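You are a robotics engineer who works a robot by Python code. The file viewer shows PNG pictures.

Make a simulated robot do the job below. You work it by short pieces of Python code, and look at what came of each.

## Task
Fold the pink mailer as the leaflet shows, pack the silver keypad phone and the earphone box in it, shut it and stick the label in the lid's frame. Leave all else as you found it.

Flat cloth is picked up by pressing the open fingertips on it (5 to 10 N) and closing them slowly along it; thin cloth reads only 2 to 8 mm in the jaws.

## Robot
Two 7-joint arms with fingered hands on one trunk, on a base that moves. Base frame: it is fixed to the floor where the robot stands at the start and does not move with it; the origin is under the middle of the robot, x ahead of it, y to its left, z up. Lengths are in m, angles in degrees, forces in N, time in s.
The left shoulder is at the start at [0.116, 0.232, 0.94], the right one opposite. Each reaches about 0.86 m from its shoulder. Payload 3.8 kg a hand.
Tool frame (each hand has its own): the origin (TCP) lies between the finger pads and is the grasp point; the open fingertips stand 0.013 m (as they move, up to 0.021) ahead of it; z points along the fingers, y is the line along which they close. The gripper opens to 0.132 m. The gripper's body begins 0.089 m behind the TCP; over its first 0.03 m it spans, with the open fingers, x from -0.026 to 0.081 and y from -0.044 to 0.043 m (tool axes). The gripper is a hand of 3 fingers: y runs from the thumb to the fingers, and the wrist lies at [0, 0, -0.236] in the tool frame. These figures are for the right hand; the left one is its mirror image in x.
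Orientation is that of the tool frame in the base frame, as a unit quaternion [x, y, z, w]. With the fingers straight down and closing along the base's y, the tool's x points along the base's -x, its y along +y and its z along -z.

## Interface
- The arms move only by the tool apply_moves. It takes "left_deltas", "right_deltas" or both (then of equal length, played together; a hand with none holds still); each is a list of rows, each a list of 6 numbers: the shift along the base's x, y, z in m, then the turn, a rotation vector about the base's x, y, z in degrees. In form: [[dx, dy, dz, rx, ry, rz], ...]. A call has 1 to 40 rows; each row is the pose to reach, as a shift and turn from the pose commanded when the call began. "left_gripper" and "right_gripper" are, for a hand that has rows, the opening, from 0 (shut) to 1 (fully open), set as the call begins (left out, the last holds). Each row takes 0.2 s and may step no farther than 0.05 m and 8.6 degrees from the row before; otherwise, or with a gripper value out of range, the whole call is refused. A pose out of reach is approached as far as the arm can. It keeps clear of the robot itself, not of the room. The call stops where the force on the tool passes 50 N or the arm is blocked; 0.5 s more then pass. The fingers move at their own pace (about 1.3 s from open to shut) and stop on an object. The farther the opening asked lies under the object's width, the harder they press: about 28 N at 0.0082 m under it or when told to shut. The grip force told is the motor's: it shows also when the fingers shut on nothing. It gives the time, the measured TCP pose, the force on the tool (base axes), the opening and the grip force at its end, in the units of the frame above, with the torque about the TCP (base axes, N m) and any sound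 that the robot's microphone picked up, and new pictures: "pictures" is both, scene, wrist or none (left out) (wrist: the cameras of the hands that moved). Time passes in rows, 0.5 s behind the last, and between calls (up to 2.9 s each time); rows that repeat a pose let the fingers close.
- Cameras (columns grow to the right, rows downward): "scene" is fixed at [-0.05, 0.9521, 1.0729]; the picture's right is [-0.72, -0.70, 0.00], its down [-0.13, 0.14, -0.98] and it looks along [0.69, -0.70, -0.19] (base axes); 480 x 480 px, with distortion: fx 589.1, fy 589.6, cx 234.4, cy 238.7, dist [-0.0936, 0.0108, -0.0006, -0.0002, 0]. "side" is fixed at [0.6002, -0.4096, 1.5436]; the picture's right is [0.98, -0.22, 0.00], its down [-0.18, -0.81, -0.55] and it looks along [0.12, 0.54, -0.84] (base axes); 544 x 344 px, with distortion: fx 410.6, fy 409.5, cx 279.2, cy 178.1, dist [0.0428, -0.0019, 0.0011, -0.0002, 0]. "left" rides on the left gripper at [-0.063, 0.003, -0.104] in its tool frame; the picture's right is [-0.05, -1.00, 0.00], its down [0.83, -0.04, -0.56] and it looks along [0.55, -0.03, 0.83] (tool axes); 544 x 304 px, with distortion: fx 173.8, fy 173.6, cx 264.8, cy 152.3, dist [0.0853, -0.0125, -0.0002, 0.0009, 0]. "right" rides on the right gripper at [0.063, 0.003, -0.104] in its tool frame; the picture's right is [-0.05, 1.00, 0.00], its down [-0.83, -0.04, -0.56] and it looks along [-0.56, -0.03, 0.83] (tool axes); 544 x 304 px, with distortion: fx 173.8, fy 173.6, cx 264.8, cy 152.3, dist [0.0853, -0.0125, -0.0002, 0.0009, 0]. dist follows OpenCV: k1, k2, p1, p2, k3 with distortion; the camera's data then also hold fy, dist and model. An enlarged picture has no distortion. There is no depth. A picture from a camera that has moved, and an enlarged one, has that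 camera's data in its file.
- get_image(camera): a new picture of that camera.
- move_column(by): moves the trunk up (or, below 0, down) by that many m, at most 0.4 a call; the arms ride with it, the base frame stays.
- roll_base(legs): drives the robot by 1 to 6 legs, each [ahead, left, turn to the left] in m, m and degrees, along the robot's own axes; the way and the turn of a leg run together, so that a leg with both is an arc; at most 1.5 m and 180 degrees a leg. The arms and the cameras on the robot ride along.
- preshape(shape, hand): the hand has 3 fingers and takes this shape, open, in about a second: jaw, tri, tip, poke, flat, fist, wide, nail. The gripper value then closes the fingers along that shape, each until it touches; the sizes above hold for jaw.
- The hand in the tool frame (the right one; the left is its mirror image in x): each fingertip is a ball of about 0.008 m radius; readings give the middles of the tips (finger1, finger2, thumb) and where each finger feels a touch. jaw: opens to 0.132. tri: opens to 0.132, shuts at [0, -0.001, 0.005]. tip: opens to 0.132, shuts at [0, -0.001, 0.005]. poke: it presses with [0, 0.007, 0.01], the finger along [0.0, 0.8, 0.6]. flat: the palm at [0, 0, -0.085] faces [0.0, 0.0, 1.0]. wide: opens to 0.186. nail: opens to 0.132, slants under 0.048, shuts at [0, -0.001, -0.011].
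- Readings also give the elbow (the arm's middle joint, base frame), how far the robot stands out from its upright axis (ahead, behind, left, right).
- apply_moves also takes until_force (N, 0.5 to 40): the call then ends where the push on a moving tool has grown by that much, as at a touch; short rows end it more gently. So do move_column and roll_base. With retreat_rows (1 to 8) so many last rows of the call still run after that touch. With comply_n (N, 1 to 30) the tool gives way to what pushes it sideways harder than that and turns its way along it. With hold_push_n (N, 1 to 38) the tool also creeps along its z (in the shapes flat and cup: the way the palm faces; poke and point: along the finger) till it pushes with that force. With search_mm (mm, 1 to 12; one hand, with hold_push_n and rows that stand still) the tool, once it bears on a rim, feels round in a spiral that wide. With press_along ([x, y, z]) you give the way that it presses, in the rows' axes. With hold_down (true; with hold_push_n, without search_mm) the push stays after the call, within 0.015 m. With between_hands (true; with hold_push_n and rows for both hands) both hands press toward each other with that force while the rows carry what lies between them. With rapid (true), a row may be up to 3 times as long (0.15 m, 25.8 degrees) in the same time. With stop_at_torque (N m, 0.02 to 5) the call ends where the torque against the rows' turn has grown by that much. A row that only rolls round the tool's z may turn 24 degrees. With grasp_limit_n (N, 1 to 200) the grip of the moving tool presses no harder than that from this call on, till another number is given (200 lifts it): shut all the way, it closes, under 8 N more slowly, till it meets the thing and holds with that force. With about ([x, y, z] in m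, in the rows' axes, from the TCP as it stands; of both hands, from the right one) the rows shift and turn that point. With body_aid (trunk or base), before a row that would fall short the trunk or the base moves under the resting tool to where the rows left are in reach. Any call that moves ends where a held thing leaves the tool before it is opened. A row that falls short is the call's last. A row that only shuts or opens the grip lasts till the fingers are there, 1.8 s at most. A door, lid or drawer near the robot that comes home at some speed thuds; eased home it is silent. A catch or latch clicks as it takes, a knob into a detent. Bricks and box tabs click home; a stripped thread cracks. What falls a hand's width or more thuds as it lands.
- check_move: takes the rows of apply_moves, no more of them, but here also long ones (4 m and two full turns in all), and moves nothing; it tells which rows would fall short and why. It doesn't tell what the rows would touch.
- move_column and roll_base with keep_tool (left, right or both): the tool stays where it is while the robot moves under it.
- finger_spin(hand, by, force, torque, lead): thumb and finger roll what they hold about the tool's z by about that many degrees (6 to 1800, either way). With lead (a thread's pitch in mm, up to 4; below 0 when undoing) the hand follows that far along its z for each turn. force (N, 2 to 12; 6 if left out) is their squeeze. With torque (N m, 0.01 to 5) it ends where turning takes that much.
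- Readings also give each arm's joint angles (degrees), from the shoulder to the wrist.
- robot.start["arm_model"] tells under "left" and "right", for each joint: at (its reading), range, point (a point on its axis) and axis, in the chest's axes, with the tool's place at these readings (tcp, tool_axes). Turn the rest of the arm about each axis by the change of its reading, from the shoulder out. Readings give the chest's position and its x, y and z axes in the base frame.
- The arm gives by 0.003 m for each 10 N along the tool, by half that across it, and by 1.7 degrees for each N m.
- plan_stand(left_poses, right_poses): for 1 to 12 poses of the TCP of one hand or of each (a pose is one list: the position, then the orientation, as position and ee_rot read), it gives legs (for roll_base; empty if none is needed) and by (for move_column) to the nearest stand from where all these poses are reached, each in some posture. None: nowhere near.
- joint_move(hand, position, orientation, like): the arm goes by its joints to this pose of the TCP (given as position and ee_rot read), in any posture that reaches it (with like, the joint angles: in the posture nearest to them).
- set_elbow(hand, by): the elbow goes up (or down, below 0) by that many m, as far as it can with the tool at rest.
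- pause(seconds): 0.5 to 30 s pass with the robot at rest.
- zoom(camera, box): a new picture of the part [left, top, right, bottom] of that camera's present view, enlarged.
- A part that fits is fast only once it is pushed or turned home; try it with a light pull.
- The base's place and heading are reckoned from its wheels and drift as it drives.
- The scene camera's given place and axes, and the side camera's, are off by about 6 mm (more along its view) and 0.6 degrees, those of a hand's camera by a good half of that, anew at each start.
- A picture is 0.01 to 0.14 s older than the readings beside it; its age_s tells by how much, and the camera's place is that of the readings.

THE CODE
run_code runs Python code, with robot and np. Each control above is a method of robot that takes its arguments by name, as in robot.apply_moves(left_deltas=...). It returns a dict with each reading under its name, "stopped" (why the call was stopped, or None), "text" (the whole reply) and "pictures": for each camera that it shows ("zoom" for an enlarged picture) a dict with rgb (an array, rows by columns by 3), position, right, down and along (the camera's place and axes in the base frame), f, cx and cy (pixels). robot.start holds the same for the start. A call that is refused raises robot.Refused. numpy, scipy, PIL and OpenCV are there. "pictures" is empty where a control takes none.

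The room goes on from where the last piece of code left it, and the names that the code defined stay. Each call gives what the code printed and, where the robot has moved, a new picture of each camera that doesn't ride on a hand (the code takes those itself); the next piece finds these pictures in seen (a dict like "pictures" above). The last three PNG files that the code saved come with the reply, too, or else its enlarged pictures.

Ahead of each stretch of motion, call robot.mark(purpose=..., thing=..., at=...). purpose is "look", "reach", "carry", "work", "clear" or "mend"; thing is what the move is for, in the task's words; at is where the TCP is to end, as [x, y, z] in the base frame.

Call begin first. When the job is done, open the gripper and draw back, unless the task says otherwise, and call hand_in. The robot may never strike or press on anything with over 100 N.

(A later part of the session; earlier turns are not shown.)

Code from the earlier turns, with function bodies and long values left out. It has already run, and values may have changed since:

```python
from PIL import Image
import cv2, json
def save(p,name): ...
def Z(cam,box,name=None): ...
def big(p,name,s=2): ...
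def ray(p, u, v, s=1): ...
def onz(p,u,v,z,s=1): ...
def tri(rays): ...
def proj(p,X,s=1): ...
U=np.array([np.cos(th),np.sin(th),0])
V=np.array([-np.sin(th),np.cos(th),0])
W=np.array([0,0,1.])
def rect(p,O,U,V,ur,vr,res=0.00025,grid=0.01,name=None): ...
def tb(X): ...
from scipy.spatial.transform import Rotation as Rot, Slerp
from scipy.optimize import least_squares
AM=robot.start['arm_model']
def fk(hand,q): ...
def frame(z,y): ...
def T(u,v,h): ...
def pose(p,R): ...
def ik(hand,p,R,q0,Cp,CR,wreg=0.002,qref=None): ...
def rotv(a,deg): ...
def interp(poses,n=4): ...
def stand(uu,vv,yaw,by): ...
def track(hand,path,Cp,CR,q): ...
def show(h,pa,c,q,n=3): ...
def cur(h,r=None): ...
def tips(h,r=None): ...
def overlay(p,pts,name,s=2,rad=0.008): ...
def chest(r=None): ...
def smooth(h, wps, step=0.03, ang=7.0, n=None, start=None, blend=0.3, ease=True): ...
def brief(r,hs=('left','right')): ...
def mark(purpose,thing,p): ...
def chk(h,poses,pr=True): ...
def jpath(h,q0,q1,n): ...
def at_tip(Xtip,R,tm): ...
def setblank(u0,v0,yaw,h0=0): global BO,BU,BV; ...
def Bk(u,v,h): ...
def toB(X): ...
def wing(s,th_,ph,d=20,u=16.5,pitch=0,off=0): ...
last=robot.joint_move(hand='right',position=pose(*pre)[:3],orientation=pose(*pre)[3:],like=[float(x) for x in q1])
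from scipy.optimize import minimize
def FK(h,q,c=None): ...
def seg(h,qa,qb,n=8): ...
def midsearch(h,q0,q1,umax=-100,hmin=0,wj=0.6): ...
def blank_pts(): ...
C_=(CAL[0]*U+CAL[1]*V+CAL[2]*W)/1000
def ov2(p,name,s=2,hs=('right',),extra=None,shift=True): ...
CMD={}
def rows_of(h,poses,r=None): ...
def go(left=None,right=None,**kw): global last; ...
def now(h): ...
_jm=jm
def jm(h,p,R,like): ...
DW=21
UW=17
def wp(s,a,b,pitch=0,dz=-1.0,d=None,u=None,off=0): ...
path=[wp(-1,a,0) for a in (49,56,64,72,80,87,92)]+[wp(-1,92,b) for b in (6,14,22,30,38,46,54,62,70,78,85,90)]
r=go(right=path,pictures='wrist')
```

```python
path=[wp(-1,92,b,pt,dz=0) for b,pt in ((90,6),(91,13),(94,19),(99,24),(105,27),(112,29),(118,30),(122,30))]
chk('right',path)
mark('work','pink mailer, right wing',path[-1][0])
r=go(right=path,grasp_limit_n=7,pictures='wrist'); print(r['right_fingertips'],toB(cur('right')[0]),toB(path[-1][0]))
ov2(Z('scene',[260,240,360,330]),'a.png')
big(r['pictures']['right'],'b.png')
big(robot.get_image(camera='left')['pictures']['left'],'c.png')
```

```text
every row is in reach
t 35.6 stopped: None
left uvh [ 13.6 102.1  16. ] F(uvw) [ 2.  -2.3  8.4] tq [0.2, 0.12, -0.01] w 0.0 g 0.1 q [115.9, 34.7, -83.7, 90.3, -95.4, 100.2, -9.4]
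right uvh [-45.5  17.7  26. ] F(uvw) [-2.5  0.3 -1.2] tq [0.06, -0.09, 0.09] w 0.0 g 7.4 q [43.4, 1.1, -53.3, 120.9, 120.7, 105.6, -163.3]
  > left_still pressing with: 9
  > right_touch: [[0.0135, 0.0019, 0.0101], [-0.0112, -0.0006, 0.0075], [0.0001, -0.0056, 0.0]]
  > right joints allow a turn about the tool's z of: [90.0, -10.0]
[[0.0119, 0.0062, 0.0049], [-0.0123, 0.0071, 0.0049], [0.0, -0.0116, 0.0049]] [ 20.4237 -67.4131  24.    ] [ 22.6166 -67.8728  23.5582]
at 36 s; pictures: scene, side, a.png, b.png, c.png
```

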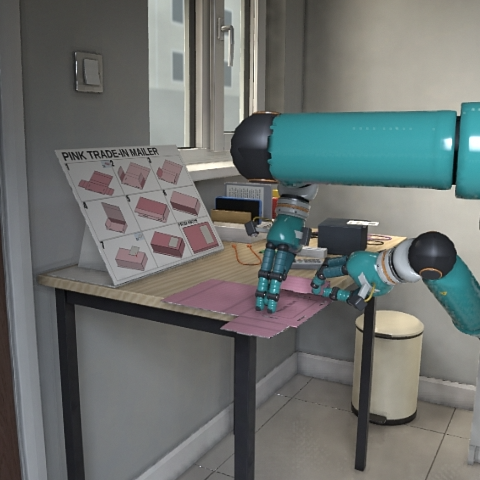

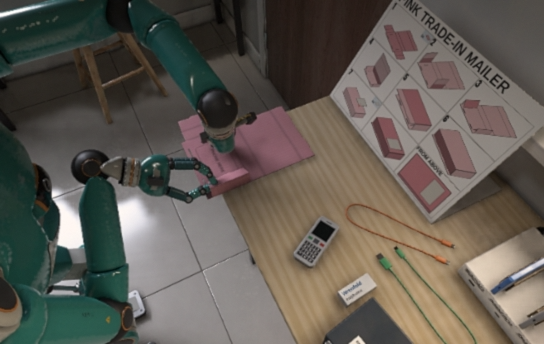

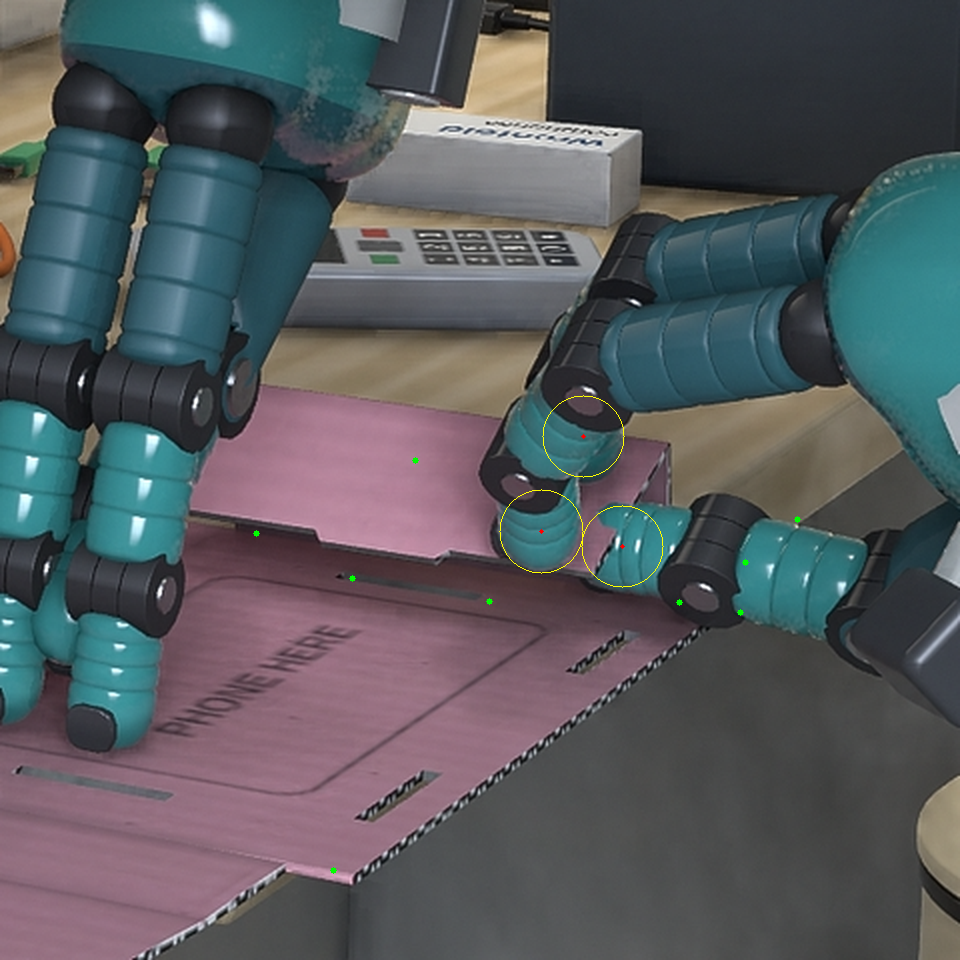

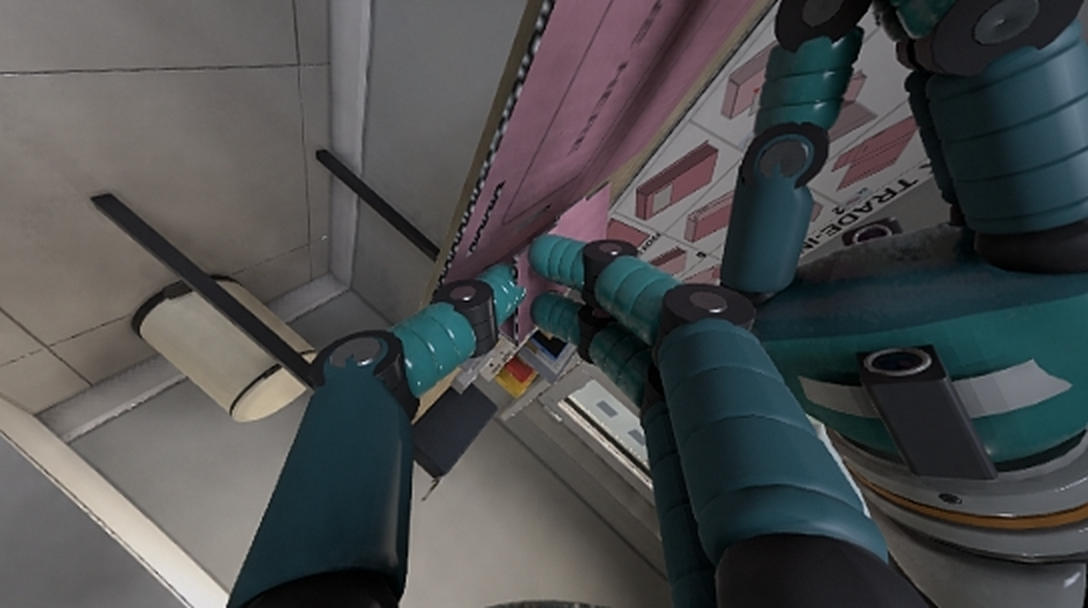

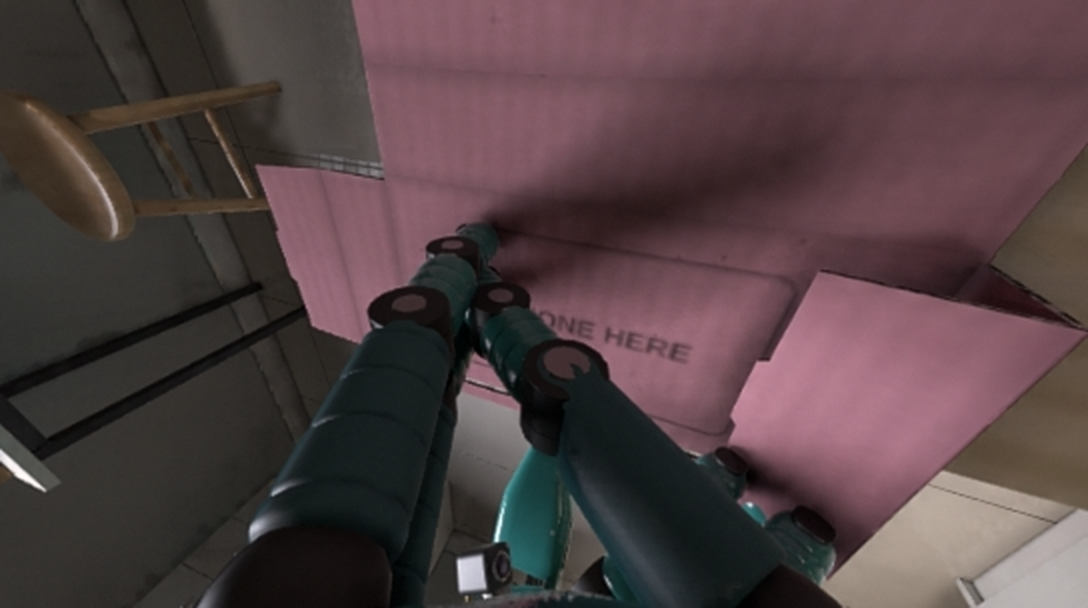

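```python
p,R=now('right')
Rt=frame(-W*np.cos(np.radians(35))+BU*np.sin(np.radians(35)),-BV)
w1=(p-0.024*BU+0.002*W,R); w2=(p-0.05*BU+0.035*W-0.02*BV,rotv(BU,35)@R); w3=(Bk(35,-98,80),Rt)
path=smooth('right',[w1,w2,w3],start=(p,R),step=0.012,ang=8)
print(len(path)); chk('right',path+[(Bk(55,-82,17),Rt)])
mark('clear','pink mailer, right wing',w1[0])
r=go(right=[(p,R),(p-0.003*BU,R),(p-0.010*BU+0.001*W,R),(p-0.018*BU+0.001*W,R),w1],right_gripper=0.04,pictures='wrist')
ov2(Z('scene',[260,240,360,330]),'a.png')
big(r['pictures']['right'],'b.png')
big(robot.get_image(camera='left')['pictures']['left'],'c.png')
```

```text
20
right hand would fall short: row 4, 5, 6, 7, 8, 9, 10, 11, 12, 15, 16, 17, 18, 19, 20, 21 (row 4: the arm would meet the robot's body; short by 0.005 m and 4.0 degrees; another posture of the arm reaches the last pose; with body_aid the robot looks for a place from which the rows are in reach)
t 37.5 stopped: None
left uvh [ 13.4 102.1  15.8] F(uvw) [ 1.1 -0.4  8.8] tq [0.23, 0.13, -0.04] w 0.0 g 0.1 q [116.0, 34.7, -83.7, 90.4, -95.3, 100.3, -9.4]
right uvh [-67.9  18.3  26.8] F(uvw) [ 1.1 -0.8 -0.2] tq [0.0, 0.01, -0.04] w 0.0051 g 0.0 q [38.4, -1.3, -55.3, 123.0, 115.4, 104.1, -165.6]
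  > left_still pressing with: 9
  > right joints allow a turn about the tool's z of: [70.0, -10.0]
at 37 s; pictures: scene, side, a.png, b.png, c.png
```

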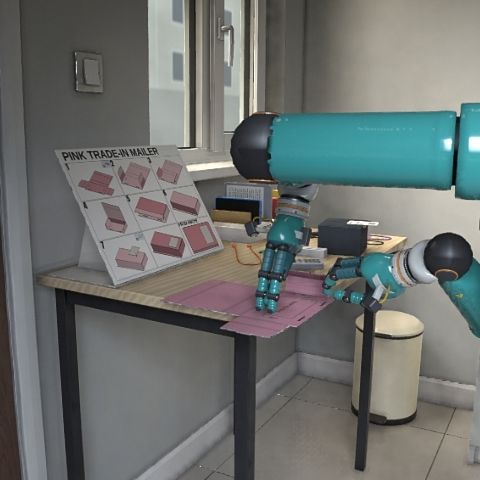

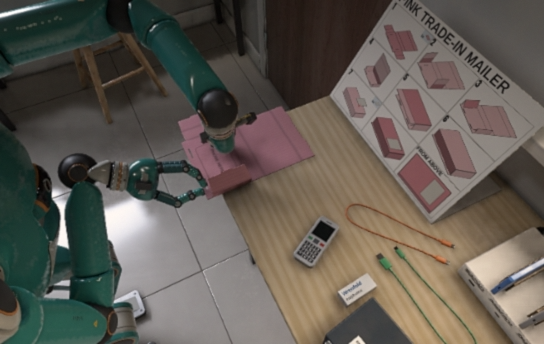

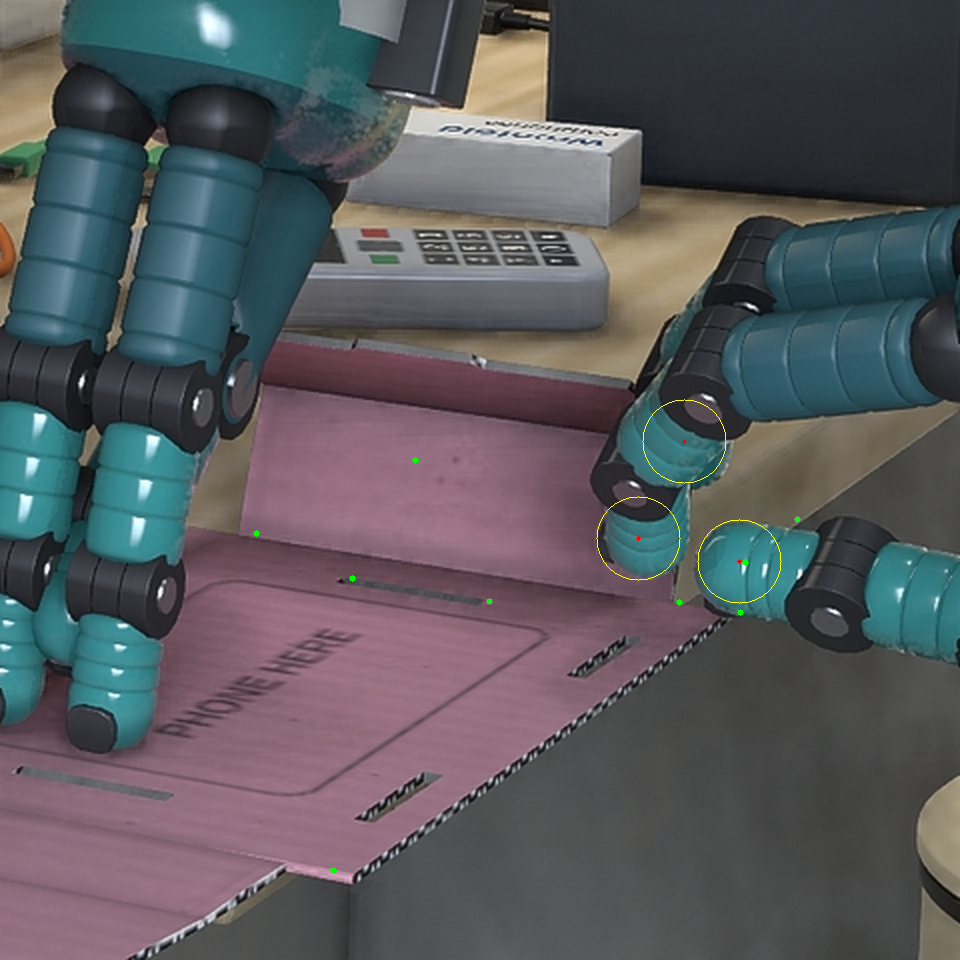

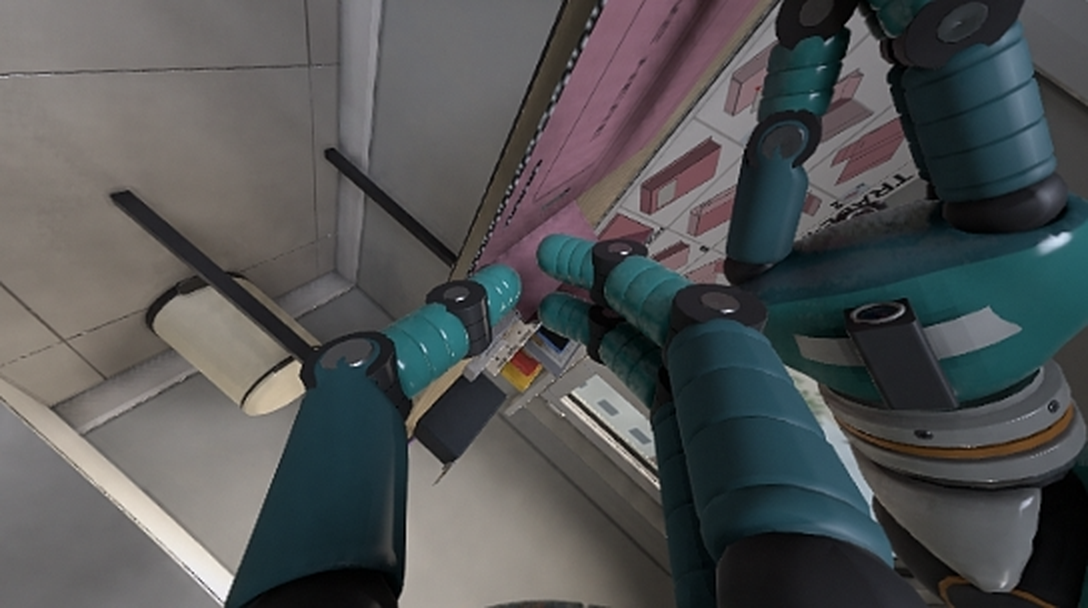

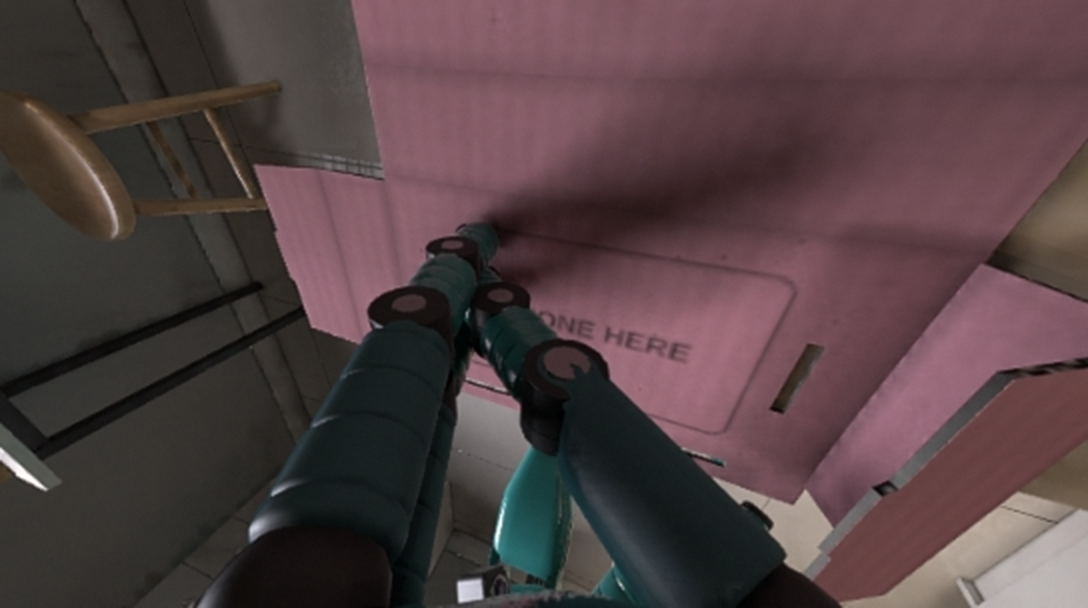

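```python
def model(P):
    # P: dict u0,v0,yaw (fixed-camera frame), thR,phR,thL,phL,b1,b2,b3 ; returns named points (inner surface)
    o=T(P['u0'],P['v0'],P.get('h0',0)); bu=rotv(W,P['yaw'])@U; bv=rotv(W,P['yaw'])@V
    f=lambda u,v,h:o+(bu*u+bv*v+W*h)/1000
    M={'FR':f(0,-88,0),'FL':f(0,88,0),'BR':f(106,-88,0),'BL':f(106,88,0)}; E=[('FR','FL'),('FL','BL'),('BL','BR'),('BR','FR')]
    for s,n in ((-1,'R'),(1,'L')):
        a=np.radians(P.get('th'+n,0)); b=a+np.radians(P.get('ph'+n,0))
        rv,rh=88+33*np.cos(a),33*np.sin(a); g=lambda u,d:f(u,s*(rv+d*np.cos(b)),rh+d*np.sin(b))
        M.update({n+'h0':f(12.5,s*88,0),n+'h1':f(104.5,s*88,0),n+'r0':g(12.5,0),n+'r1':g(104.5,0),n+'t0':g(15.5,35),n+'t1':g(101.5,35),n+'a0':g(45,35),n+'a1':g(72,35),n+'b0':g(46,38),n+'b1':g(71,38),
                  n+'s0':f(44,s*67,0),n+'s1':f(73.5,s*67,0),n+'s2':f(73.5,s*71.3,0),n+'s3':f(44,s*71.3,0),n+'f0':f(8,s*33,0),n+'f1':f(8,s*63,0),n+'f2':f(11.7,s*63,0),n+'f3':f(11.7,s*33,0)})
        for ch in (['h0','r0','t0','a0','b0','b1','a1','t1','r1','h1'],['r0','r1'],['s0','s1','s2','s3','s0'],['f0','f1','f2','f3','f0']):
            E+=[(n+x,n+y) for x,y in zip(ch[:-1],ch[1:])]
    uu,hh,a=106,0,0; prev='B'
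    for k,L in (('1',35),('2',97),('3',33.5)):
        a+=np.radians(P.get('b'+k,0)); uu+=L*np.cos(a); hh+=L*np.sin(a)
        M[k+'R']=f(uu,-88,hh);M[k+'L']=f(uu,88,hh); E+=[(prev+'R',k+'R'),(prev+'L',k+'L'),(k+'R',k+'L')]; prev=k
    return M,E
def draw(p,P,name,s=2,hs=(),shift=True):
    im=overlay(p,[x-(C_ if shift else 0) for h in hs for x in tips(h)],name,s); M,E=model(P)
    for a,b in E:
        pts=[M[a]+(M[b]-M[a])*t+(0 if shift else C_) for t in np.linspace(0,1,8)]
        if min((x-p['position'])@p['along'] for x in pts)<0.02: continue
        uv=np.array([proj(p,x,s) for x in pts])
        if np.abs(uv).max()<5000: cv2.polylines(im,[np.round(uv).astype(np.int32)],False,(0,255,0),1)
    Image.fromarray(im).save(name)
def fit(P,free,obs):
    def f(x):
        Q=dict(P); Q.update(zip(free,x)); M,_=model(Q)
        return np.concatenate([(proj(p,M[k],s)-uv)/(p['f']*s)*np.linalg.norm(M[k]-p['position'])*1000 for p,s,k,uv in obs])
    s=least_squares(f,[P.get(k,0) for k in free]); Q=dict(P); Q.update(zip(free,map(float,s.x))); print({k:round(v,1) for k,v in Q.items()},'res mm',np.round(s.fun,1)); return Q
A=Z('scene',[260,240,360,330]); B=Z('side',[170,100,330,220])
P=dict(u0=-62,v0=86.5,yaw=1,thR=62,phR=87)
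P=fit(P,['u0','v0','yaw','thR','phR'],[(A,2,'FL',(354,875)),(A,2,'Rh1',(240,533)),(A,2,'Rr1',(259,384)),(A,2,'Rt0',(634,381)),(A,2,'Rs2',(345,579)),(A,2,'Lf1',(374,816))])
draw(A,P,'a.png'); draw(B,P,'b.png',3)
```

```text
{'u0': -62.8, 'v0': 86.3, 'yaw': 1.0, 'thR': 64.7, 'phR': 85.1} res mm [ 0.5 -0.1 -0.8  0.5  1.9 -1.4 -1.1 -0.2 -0.4 -0.3 -0.1  1.4]
at 37 s; pictures: a.png, b.png
```

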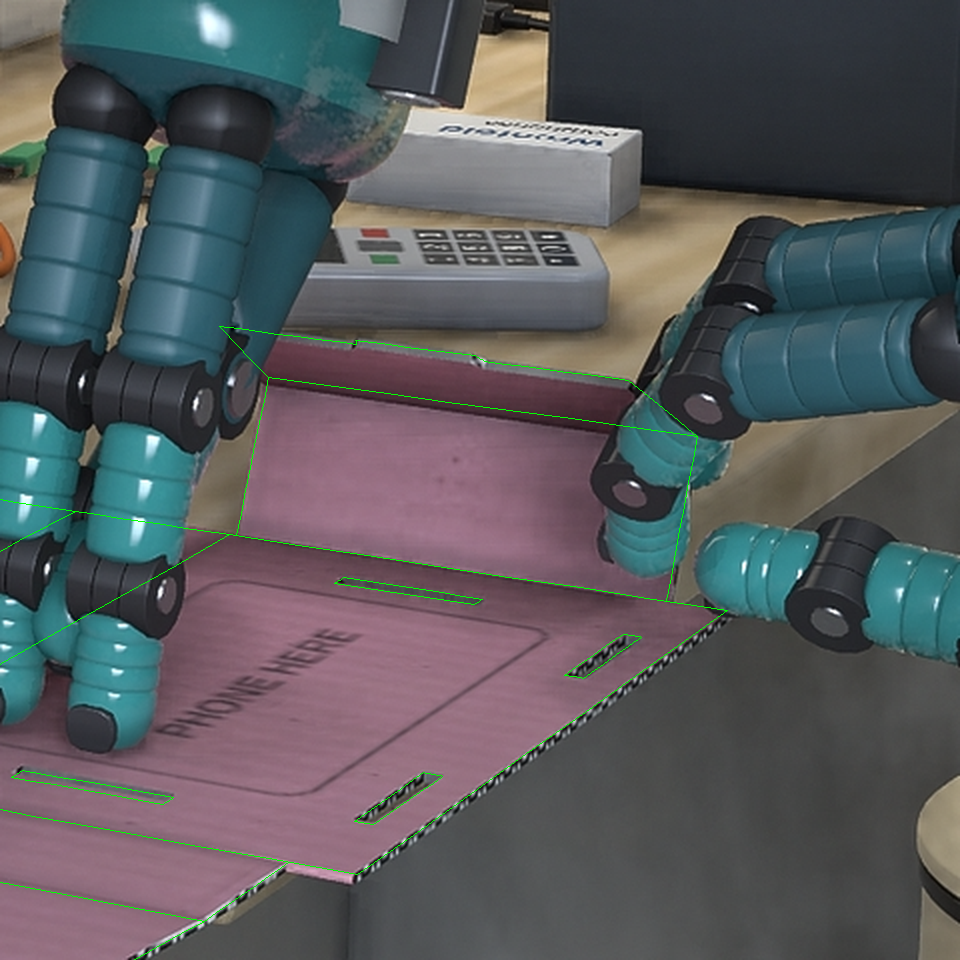

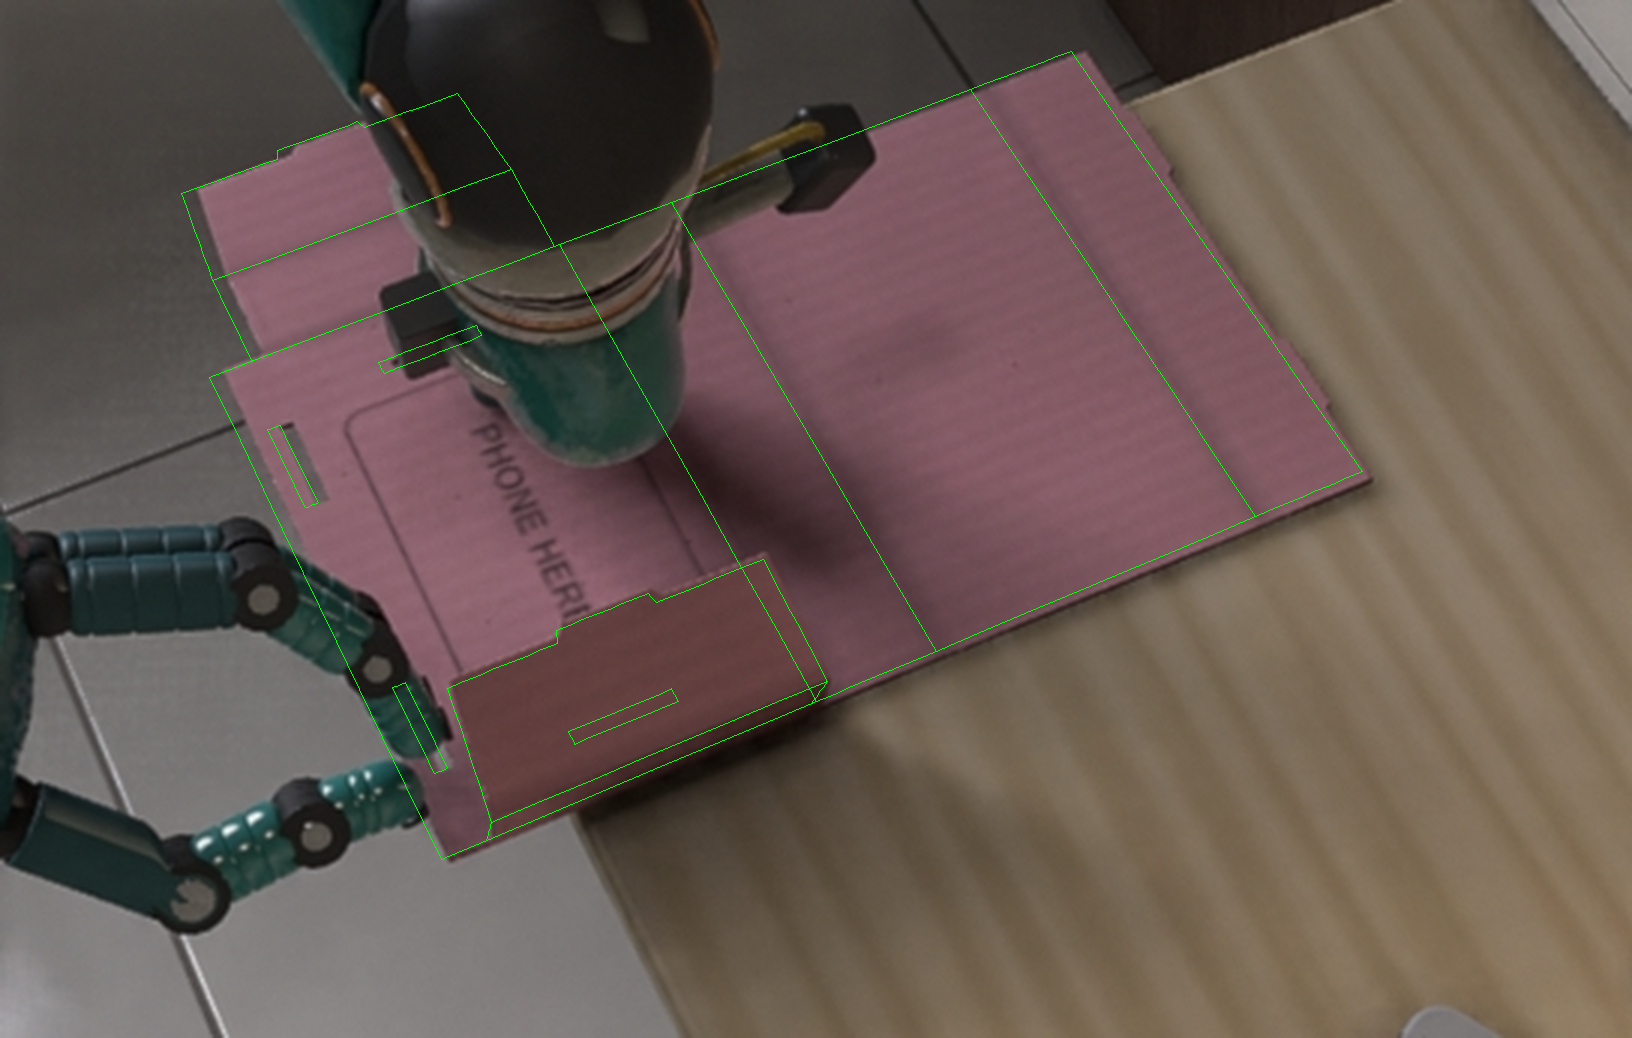

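```python
setblank(-61,86,0.7)
p,R=now('right')
def Rtuck(s,lean,out=0): return rotv(BU,-s*out)@frame(-W*np.cos(np.radians(lean))+BU*np.sin(np.radians(lean)),s*BV)
for lean in (25,35,50):
  for mid in ((Bk(-12,-95,45),frame(BU-0.45*W,W-0.8*BV)),(Bk(-5,-110,60),frame(BU-0.6*W+0.3*BV,W-1.2*BV))):
    Rt=Rtuck(-1,lean)
    path=smooth('right',[mid,(Bk(45,-105,80),Rt)],start=(p,R),step=0.02,ang=8)
    print(lean,len(path),end=' '); chk('right',path+[(Bk(55,-82,17),Rt),(Bk(60,-60,60),Rtuck(-1,0,20))])
c=chest(); q=np.array(last['right_joint angles'])
for pp,RR in path[::2]+[(Bk(55,-82,17),Rt)]:
    q,e,a=ik('right',pp,RR,q,*c); print(np.round(q),round(e,1))
```

```text
25 19 right hand would fall short: row 5, 6, 7, 8, 9, 10, 11, 15, 16, 17, 18, 19, 20, 21 (row 5: the arm would meet the robot's body; short by 0.004 m and 7.0 degrees; the last pose is in reach with the trunk moved by 0.05 m; with body_aid the robot looks for a place from which the rows are in reach)
25 19 right hand would fall short: row 8, 9, 10, 11, 12, 13, 14, 15, 16, 17, 18, 19, 20, 21 (row 8: the arm would meet the robot's body; short by 0.004 m and 6.0 degrees; the last pose is in reach with the trunk moved by 0.05 m; with body_aid the robot looks for a place from which the rows are in reach)
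35 18 right hand would fall short: row 5, 6, 7, 8, 9, 10, 11, 16, 17, 18, 19, 20 (row 5: the arm would meet the robot's body; short by 0.004 m and 7.0 degrees; the last pose is in reach with the trunk moved by 0.05 m; with body_aid the robot looks for a place from which the rows are in reach)
35 19 right hand would fall short: row 8, 9, 10, 11, 12, 13, 14, 17, 18, 19, 20, 21 (row 8: the arm would meet the robot's body; short by 0.002 m and 4.0 degrees; the last pose is in reach with the trunk moved by 0.05 m; with body_aid the robot looks for a place from which the rows are in reach)
50 17 right hand would fall short: row 5, 6, 7, 8, 9, 10, 11, 13, 19 (row 5: the arm would meet the robot's body; short by 0.005 m and 8.0 degrees; the last pose is in reach with the trunk moved by 0.05 m; with body_aid the robot looks for a place from which the rows are in reach)
50 18 right hand would fall short: row 8, 9, 10, 11, 12, 13, 14, 15, 20 (row 8: the arm would meet the robot's body; short by 0.003 m and 4.0 degrees; the last pose is in reach with the trunk moved by 0.05 m; with body_aid the robot looks for a place from which the rows are in reach)
[  33.   -5.  -52.  124.  114.   98. -167.] 0.0
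[  33.   -5.  -49.  131.  121.   99. -158.] 0.0
[  32.   -4.  -45.  137.  129.   99. -149.] 0.0
[  31.   -3.  -40.  143.  139.   98. -140.] 0.0
[  14.  -23.  -33.  144.  142.   78. -149.] 9.5
[  13.  -23.  -29.  144.  149.   74. -137.] 23.3
[  20.  -23.  -27.  144.  148.   80. -122.] 16.3
[  31.  -19.  -25.  144.  146.   93. -103.] 0.1
[ 43. -12. -24. 140. 145. 105. -83.] 0.0
[ 37.  -7. -28. 131. 147.  95. -70.] 0.0
at 37 s; pictures: scene, side
```

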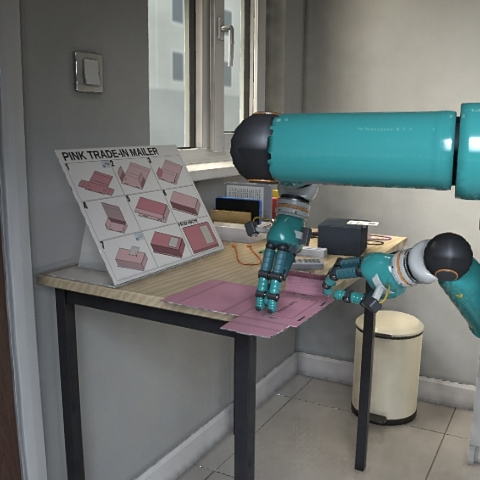

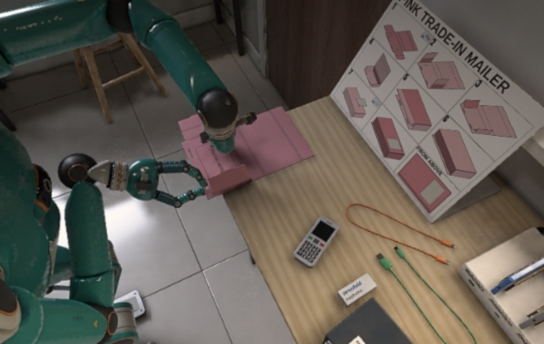

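```python
def Rtk(s,lean): return frame(-W*np.cos(np.radians(lean))+BU*np.sin(np.radians(lean)),-s*BV)
Rt=Rtk(-1,30); c=chest()
goal=(Bk(50,-96,85),Rt)
q0=np.array(last['right_joint angles'])
q1,e,a=ik('right',*goal,np.array([80,60,-50,130,100,-70,0.]),*c); print(np.round(q1),e,a)
print(np.round(ik('right',Bk(64,-82,22),Rt,q1,*c)[0]))
def clear_cost(h,q):
    p,R,pts=FK(h,q); cst=0
    for loc in ([0,0,0.015],[0.02,0.045,-0.035],[-0.02,0.045,-0.035],[0,-0.045,-0.035]):
        x=toB(p+R@np.array(loc)); pen=min(x[0]+8,62-x[2]); cst+=max(pen,0)**2
    return cst
def midsearch2(h,q0,q1,wj=0.6):
    def cost(x):
        qm=(q0+q1)/2+x*30; qs=[q0+(qm-q0)*t for t in np.linspace(0,1,6)]+[qm+(q1-qm)*t for t in np.linspace(0,1,6)[1:]]
        S=[FK(h,q) for q in qs]; Pp=np.array([tb(s[0]) for s in S]); Wr=np.array([tb(s[2][5]) for s in S])
        rg=np.array(AM[h]['range'])
        return np.linalg.norm(np.diff(Pp,axis=0),axis=1).sum()+wj*(np.linalg.norm(qm-q0)+np.linalg.norm(q1-qm))*3+0.5*sum(clear_cost(h,q) for q in qs[1:-1])+2*np.sum(x**2)+np.sum(np.maximum(-300-Wr[:,0],0)**2)*0.05+5*np.sum(np.maximum(qm-rg[:,1]+8,0)**2+np.maximum(rg[:,0]+8-qm,0)**2)
    s=minimize(cost,np.zeros(7),method='BFGS',options={'maxiter':30}); return (q0+q1)/2+s.x*30
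qm=midsearch2('right',q0,q1); print(np.round(qm))
def prs(h,qs,n=5):
    for qa,qb in zip(qs[:-1],qs[1:]):
        for p,R,pts in seg(h,qa,qb,n): print(np.round(toB(p)),np.round([R[:,2]@U,R[:,2]@V,R[2,2]],2),'wrist',np.round(toB(pts[5])),'elbow',np.round(toB(pts[3])))
        print()
prs('right',[q0,qm,q1]); prs('right',[q0,q1],8)
```

```text
[122.  54. -84. 130.  65. -87.  16.] 0.01626276596414548 0.0031334313400137067
[119.  48. -92. 124.  56. -81.  18.]
[ 58.  79. -72. 134.  90.  31. -75.]
[ -6. -66.  25.] [ 0.86 -0.29 -0.41] wrist [-209.    5.  121.] elbow [-300. -225.  -47.]
[ 32. -82.  72.] [ 0.99 -0.16 -0.02] wrist [-201.  -41.   77.] elbow [-263. -308.  -42.]
[ 41. -78. 111.] [0.96 0.1  0.27] wrist [-185.  -99.   46.] elbow [-231. -389.  -12.]
[ 29. -69. 124.] [0.82 0.42 0.39] wrist [-166. -165.   33.] elbow [-209. -461.   40.]
[  8. -71. 106.] [0.65 0.7  0.29] wrist [-148. -234.   37.] elbow [-201. -520.  110.]
[ -12. -102.   66.] [0.52 0.86 0.03] wrist [-137. -303.   60.] elbow [-211. -561.  190.]

[ -12. -102.   66.] [0.52 0.86 0.03] wrist [-137. -303.   60.] elbow [-211. -561.  190.]
[-50. -34.  53.] [ 0.19  0.97 -0.17] wrist [ -98. -262.   94.] elbow [-164. -536.  194.]
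[-73. -10.  28.] [-0.02  0.89 -0.46] wrist [ -71. -219.  137.] elbow [-119. -505.  211.]
[-60. -22.   8.] [-0.03  0.65 -0.76] wrist [ -56. -177.  187.] elbow [ -79. -469.  243.]
[-12. -56.  20.] [ 0.18  0.34 -0.92] wrist [ -55. -135.  239.] elbow [ -51. -430.  288.]
[ 50. -96.  85.] [ 0.5   0.01 -0.87] wrist [-68. -96. 290.] elbow [ -36. -389.  342.]

[ -6. -66.  25.] [ 0.86 -0.29 -0.41] wrist [-209.    5.  121.] elbow [-300. -225.  -47.]
[ 33.   2. 159.] [0.99 0.02 0.14] wrist [-201.    1.  126.] elbow [-237. -249.  -35.]
[-16.  82. 267.] [0.72 0.38 0.57] wrist [-188.   -7.  131.] elbow [-176. -272.   -7.]
[-113.  148.  300.] [0.23 0.7  0.68] wrist [-169.  -17.  140.] elbow [-121. -292.   34.]
[-199.  181.  250.] [-0.23  0.89  0.4 ] wrist [-147.  -29.  155.] elbow [ -76. -311.   87.]
[-222.  170.  151.] [-0.43  0.89 -0.11] wrist [-123.  -43.  178.] elbow [ -44. -330.  148.]
[-167.  113.   60.] [-0.29  0.72 -0.63] wrist [-100.  -59.  208.] elbow [ -26. -348.  214.]
[-59.  20.  31.] [ 0.09  0.41 -0.91] wrist [-81. -76. 246.] elbow [ -24. -368.  280.]
[ 50. -96.  85.] [ 0.5   0.01 -0.87] wrist [-68. -96. 290.] elbow [ -36. -389.  342.]
at 37 s; pictures: none, as the robot has not moved
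```

```python
def Rh(s,pitch,roll,yaw=0):
    z=rotv(W,-s*yaw)@(BU*np.cos(np.radians(pitch))-W*np.sin(np.radians(pitch)))
    R=frame(z,rotv(W,-s*yaw)@(s*BV)); return rotv(z,s*(roll-90))@R
GAP=0.0332
def tk(s,x,h,u=58,pitch=35,roll=104,gap=None):
    R=Rh(s,pitch,roll); return Bk(u,s*(88-x),h)-R@np.array([0,-(gap or GAP)/2,0.004]),R
p,R=now('right')
tuck=[tk(-1,x,h) for x,h in ((8,62),(10,50),(16,38),(21,28),(23,20),(23.5,14))]
for t in ([0.012,0.0166,0.005],[-0.012,0.0166,0.005],[0,-0.0166,0.004]): print(toB(tuck[-1][0]+tuck[-1][1]@np.array(t)))
for mids in ([(Bk(-6,-85,35),Rh(-1,12,180)),(Bk(0,-95,72),Rh(-1,8,135))],[(Bk(-4,-85,45),Rh(-1,15,175,-5)),(Bk(10,-95,76),Rh(-1,15,130))]):
    path=smooth('right',mids+[tk(-1,6,68)],start=(p,R),step=0.02,ang=8)
    print(len(path),end=' '); chk('right',path+tuck+[(Bk(60,-70,60),Rh(-1,35,90,10)),(Bk(62,-12,10),Rh(-1,35,82,35))])
```

```text
[ 70.1045 -93.8108  29.5435]
[ 56.7475 -99.6169  10.4679]
[ 58.  -64.5  14. ]
17 right hand would fall short: row 25 (row 25: the arm would meet the robot's body; short by 0.044 m and 13.0 degrees; another posture of the arm reaches the last pose; with body_aid the robot looks for a place from which the rows are in reach)
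17 right hand would fall short: row 25 (row 25: the arm would meet the robot's body; short by 0.044 m and 13.0 degrees; another posture of the arm reaches the last pose; with body_aid the robot looks for a place from which the rows are in reach)
at 37 s; pictures: scene, side
```

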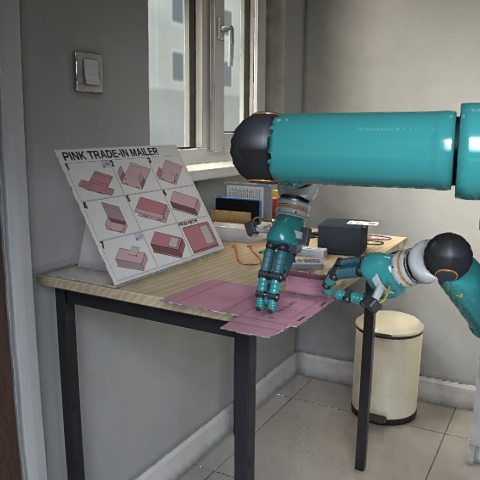

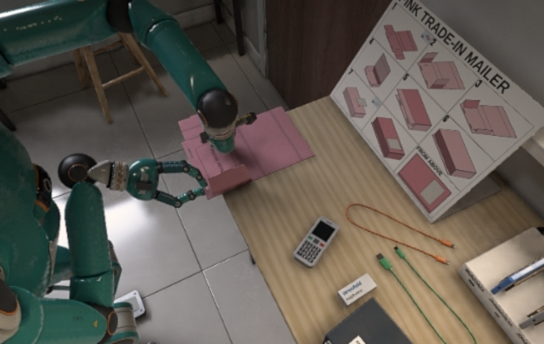

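```python
def spheres(gap):
    S=[]; y=gap/2; a=np.radians(np.interp(gap,[0.017,0.037,0.149],[58,52,0])); b=np.radians(np.interp(gap,[0.017,0.037,0.149],[38,30,0]))
    for x,sg,al in ((0.012,1,a),(-0.012,1,a),(0,-1,b)):
        t=np.array([x,sg*y,0.005]); d=t+0.019*np.array([0,sg*np.sin(al),-np.cos(al)]); pp=np.array([x,sg*min(y+0.032,0.07),-0.037]); bs=np.array([x,sg*0.033,-0.089])
        S+=[(t,0.010),(d,0.012),((d+pp)/2,0.010),(pp,0.014),((pp+bs)/2,0.012),(bs,0.013)]
    return S
def surf(P,names):
    M,_=model(P); out=[]
    for a,b,c_,d in names:
        for s in np.linspace(0,1,14):
            for t in np.linspace(0,1,14): out.append((M[a]*(1-s)+M[b]*s)*(1-t)+(M[c_]*(1-s)+M[d]*s)*t+C_)
    return np.array(out)
def wingq(n): return [(n+'h0',n+'h1',n+'r0',n+'r1'),(n+'r0',n+'r1',n+'t0',n+'t1')]
BASEQ=[('FR','FL','BR','BL')]
def clr(path,pts,gap):
    return [int(round(1000*min(np.linalg.norm(pts-(p+R@c_),axis=1).min()-r_ for c_,r_ in spheres(gap)))) for p,R in path]
P.update(u0=-61,v0=86,yaw=0.7)
path=smooth('right',[(Bk(-8,-85,38),Rh(-1,12,180)),(Bk(-3,-95,78),Rh(-1,8,138)),tk(-1,6,68)],start=(p,R),step=0.02,ang=8)
cl=clr(path,surf(P,wingq('R')+BASEQ),GAP); print(cl); t=chk('right',path+tuck)
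if min(cl[1:])>0 and 'every' in t:
    mark('reach','pink mailer, right wall',path[-1][0])
    r=go(right=path,right_gripper=0.133,pictures='wrist'); print(r['right_fingertips'])
    draw(Z('scene',[260,220,380,330]),P,'a.png',hs=['right']); draw(r['pictures']['right'],P,'b.png',hs=['right'],shift=False)
```

```text
[-1, 0, 3, 4, 5, 9, 9, 8, 9, 12, 13, 11, 8, 9, 12, 12, 13]
every row is in reach
at 37 s; pictures: scene, side
```

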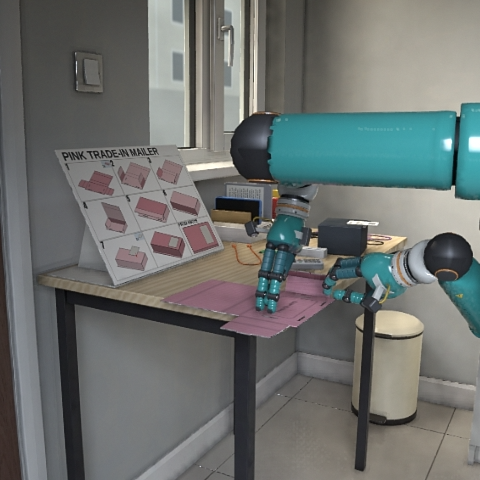

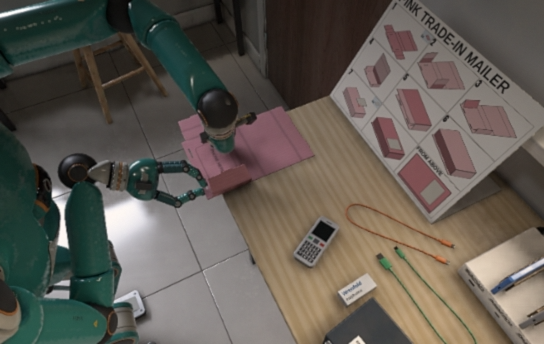

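```python
path=smooth('right',[(Bk(-12,-88,42),Rh(-1,12,180)),(Bk(-3,-95,78),Rh(-1,8,138)),tk(-1,6,68)],start=(p,R),step=0.02,ang=8)
cl=clr(path,surf(P,wingq('R')+BASEQ),GAP); print(cl); t=chk('right',path+tuck)
if 'every' in t:
    mark('reach','pink mailer, right wall',path[-1][0])
    r=go(right=path,right_gripper=0.133,pictures='wrist'); print(r['right_fingertips'])
    draw(Z('scene',[260,220,380,330]),P,'a.png',hs=['right']); draw(r['pictures']['right'],P,'b.png',hs=['right'],shift=False)
```

```text
[-1, 1, 6, 6, 10, 14, 11, 10, 11, 13, 13, 11, 8, 9, 12, 12, 13]
every row is in reach
t 41.4 stopped: None
left uvh [ 13.4 102.1  15.8] F(uvw) [ 0.3 -1.3  8.8] tq [0.22, 0.11, 0.01] w 0.0 g 0.0 q [115.9, 34.7, -83.8, 90.3, -95.4, 100.3, -9.4]
right uvh [ -7.4 -10.8  77.3] F(uvw) [-0.3  0.3 -0.6] tq [0.0, -0.04, 0.01] w 0.0184 g 0.1 q [39.5, -11.9, -26.1, 136.9, 143.2, 96.9, -92.4]
  > left_still pressing with: 9
  > right joints allow a turn about the tool's z of: [0.0, -110.0]
[[0.0123, 0.0168, 0.0047], [-0.0122, 0.0169, 0.0048], [-0.0005, -0.0175, 0.0028]]
at 41 s; pictures: scene, side, a.png, b.png
```

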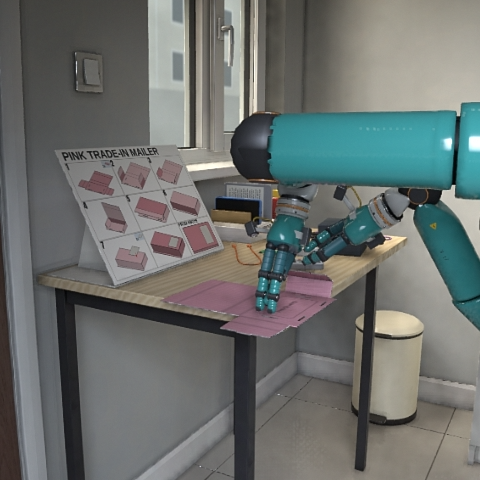

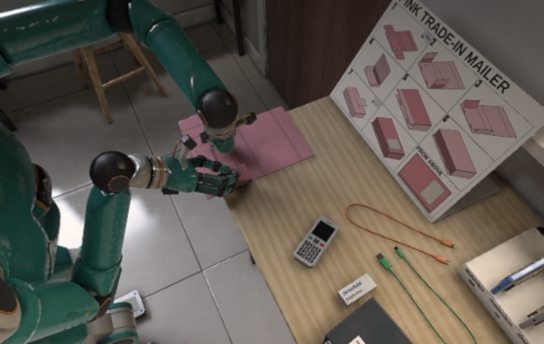

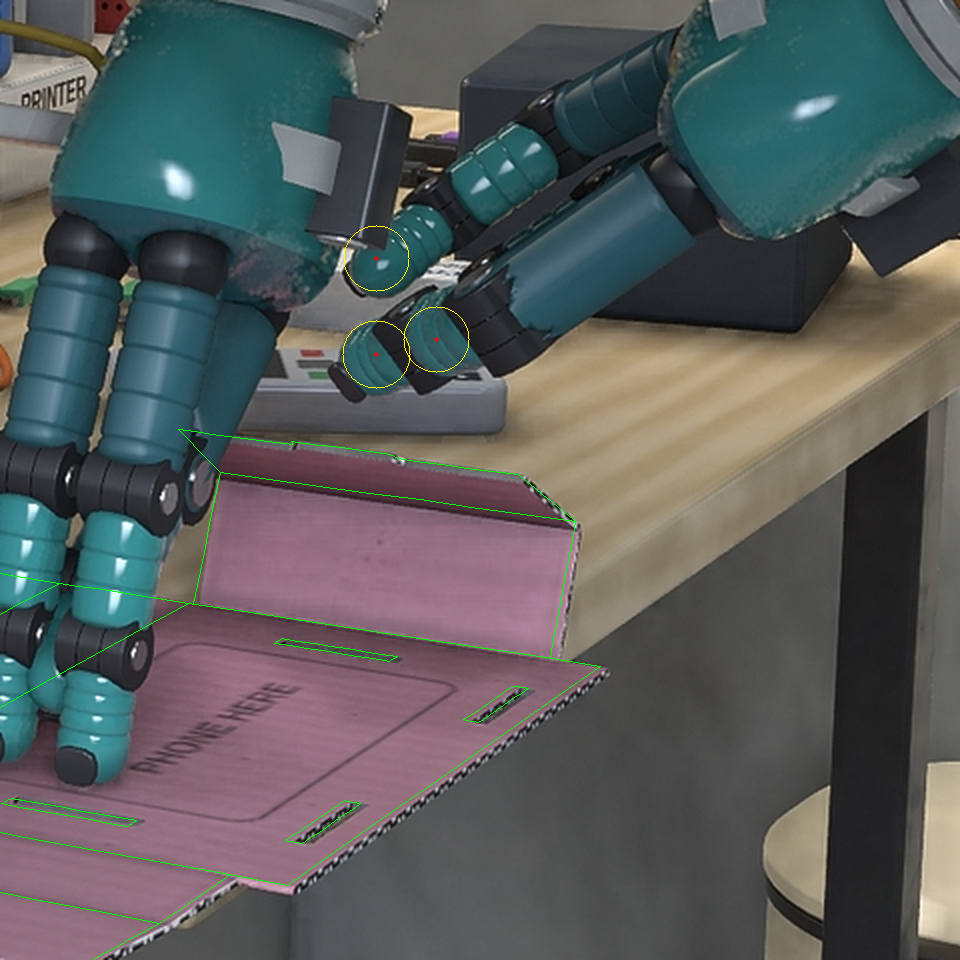

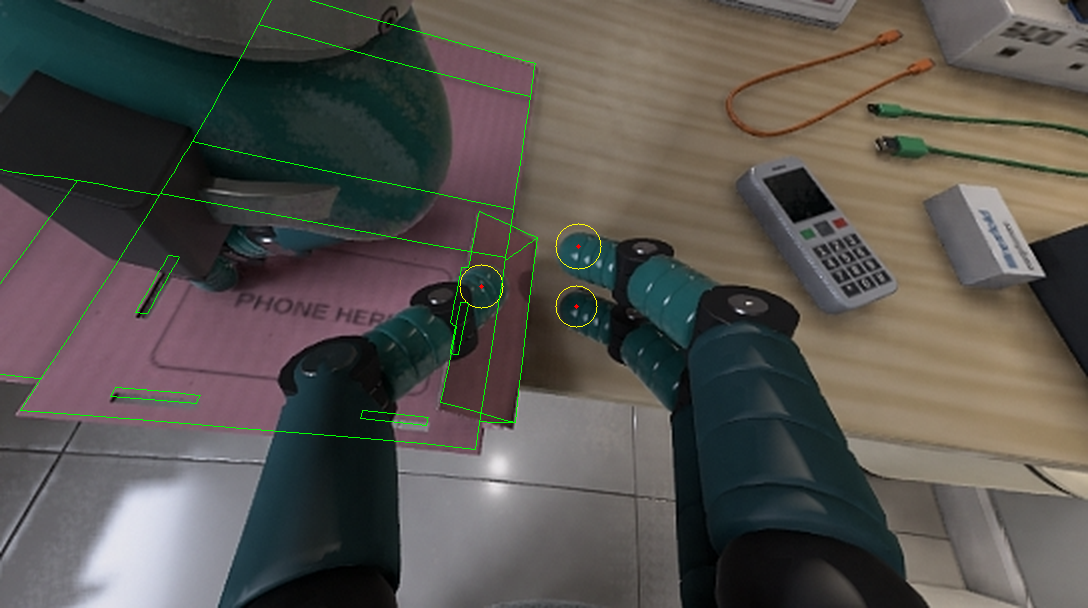

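```python
path=[tk(-1,x,h) for x,h in ((7.5,62),(9,55),(11,48),(14,42),(17,36),(20,30),(22,25),(23,21))]
mark('work','pink mailer, right wall',tk(-1,23.5,14)[0])
r=go(right=path,pictures='wrist'); print([toB(t) for t in tips('right')])
P.update(thR=92,phR=142)
draw(Z('scene',[270,250,350,330]),P,'a.png',hs=['right']); big(r['pictures']['right'],'b.png'); big(robot.get_image(camera='left')['pictures']['left'],'c.png')
```

```text
t 43.5 stopped: None
left uvh [ 13.4 102.2  15.8] F(uvw) [ 0.  -1.6  7.9] tq [0.24, 0.13, 0.0] w 0.0 g 0.0 q [115.9, 34.7, -83.7, 90.3, -95.4, 100.3, -9.4]
right uvh [-5.9  4.3 30.2] F(uvw) [ 1.4 -0.   1.5] tq [0.02, 0.0, 0.01] w 0.0185 g 0.0 q [33.3, -9.5, -29.7, 131.3, 142.6, 87.8, -85.3]
  > left_still pressing with: 9
  > right_touch: [-, -, [-0.0065, -0.0138, 0.0065]]
  > right joints allow a turn about the tool's z of: [0.0, -120.0]
[array([ 69.6494, -94.6205,  38.6705]), array([  56.1305, -100.7482,   19.178 ]), array([ 56.1645, -64.5249,  22.6596])]
at 44 s; pictures: scene, side, a.png, b.png, c.png
```

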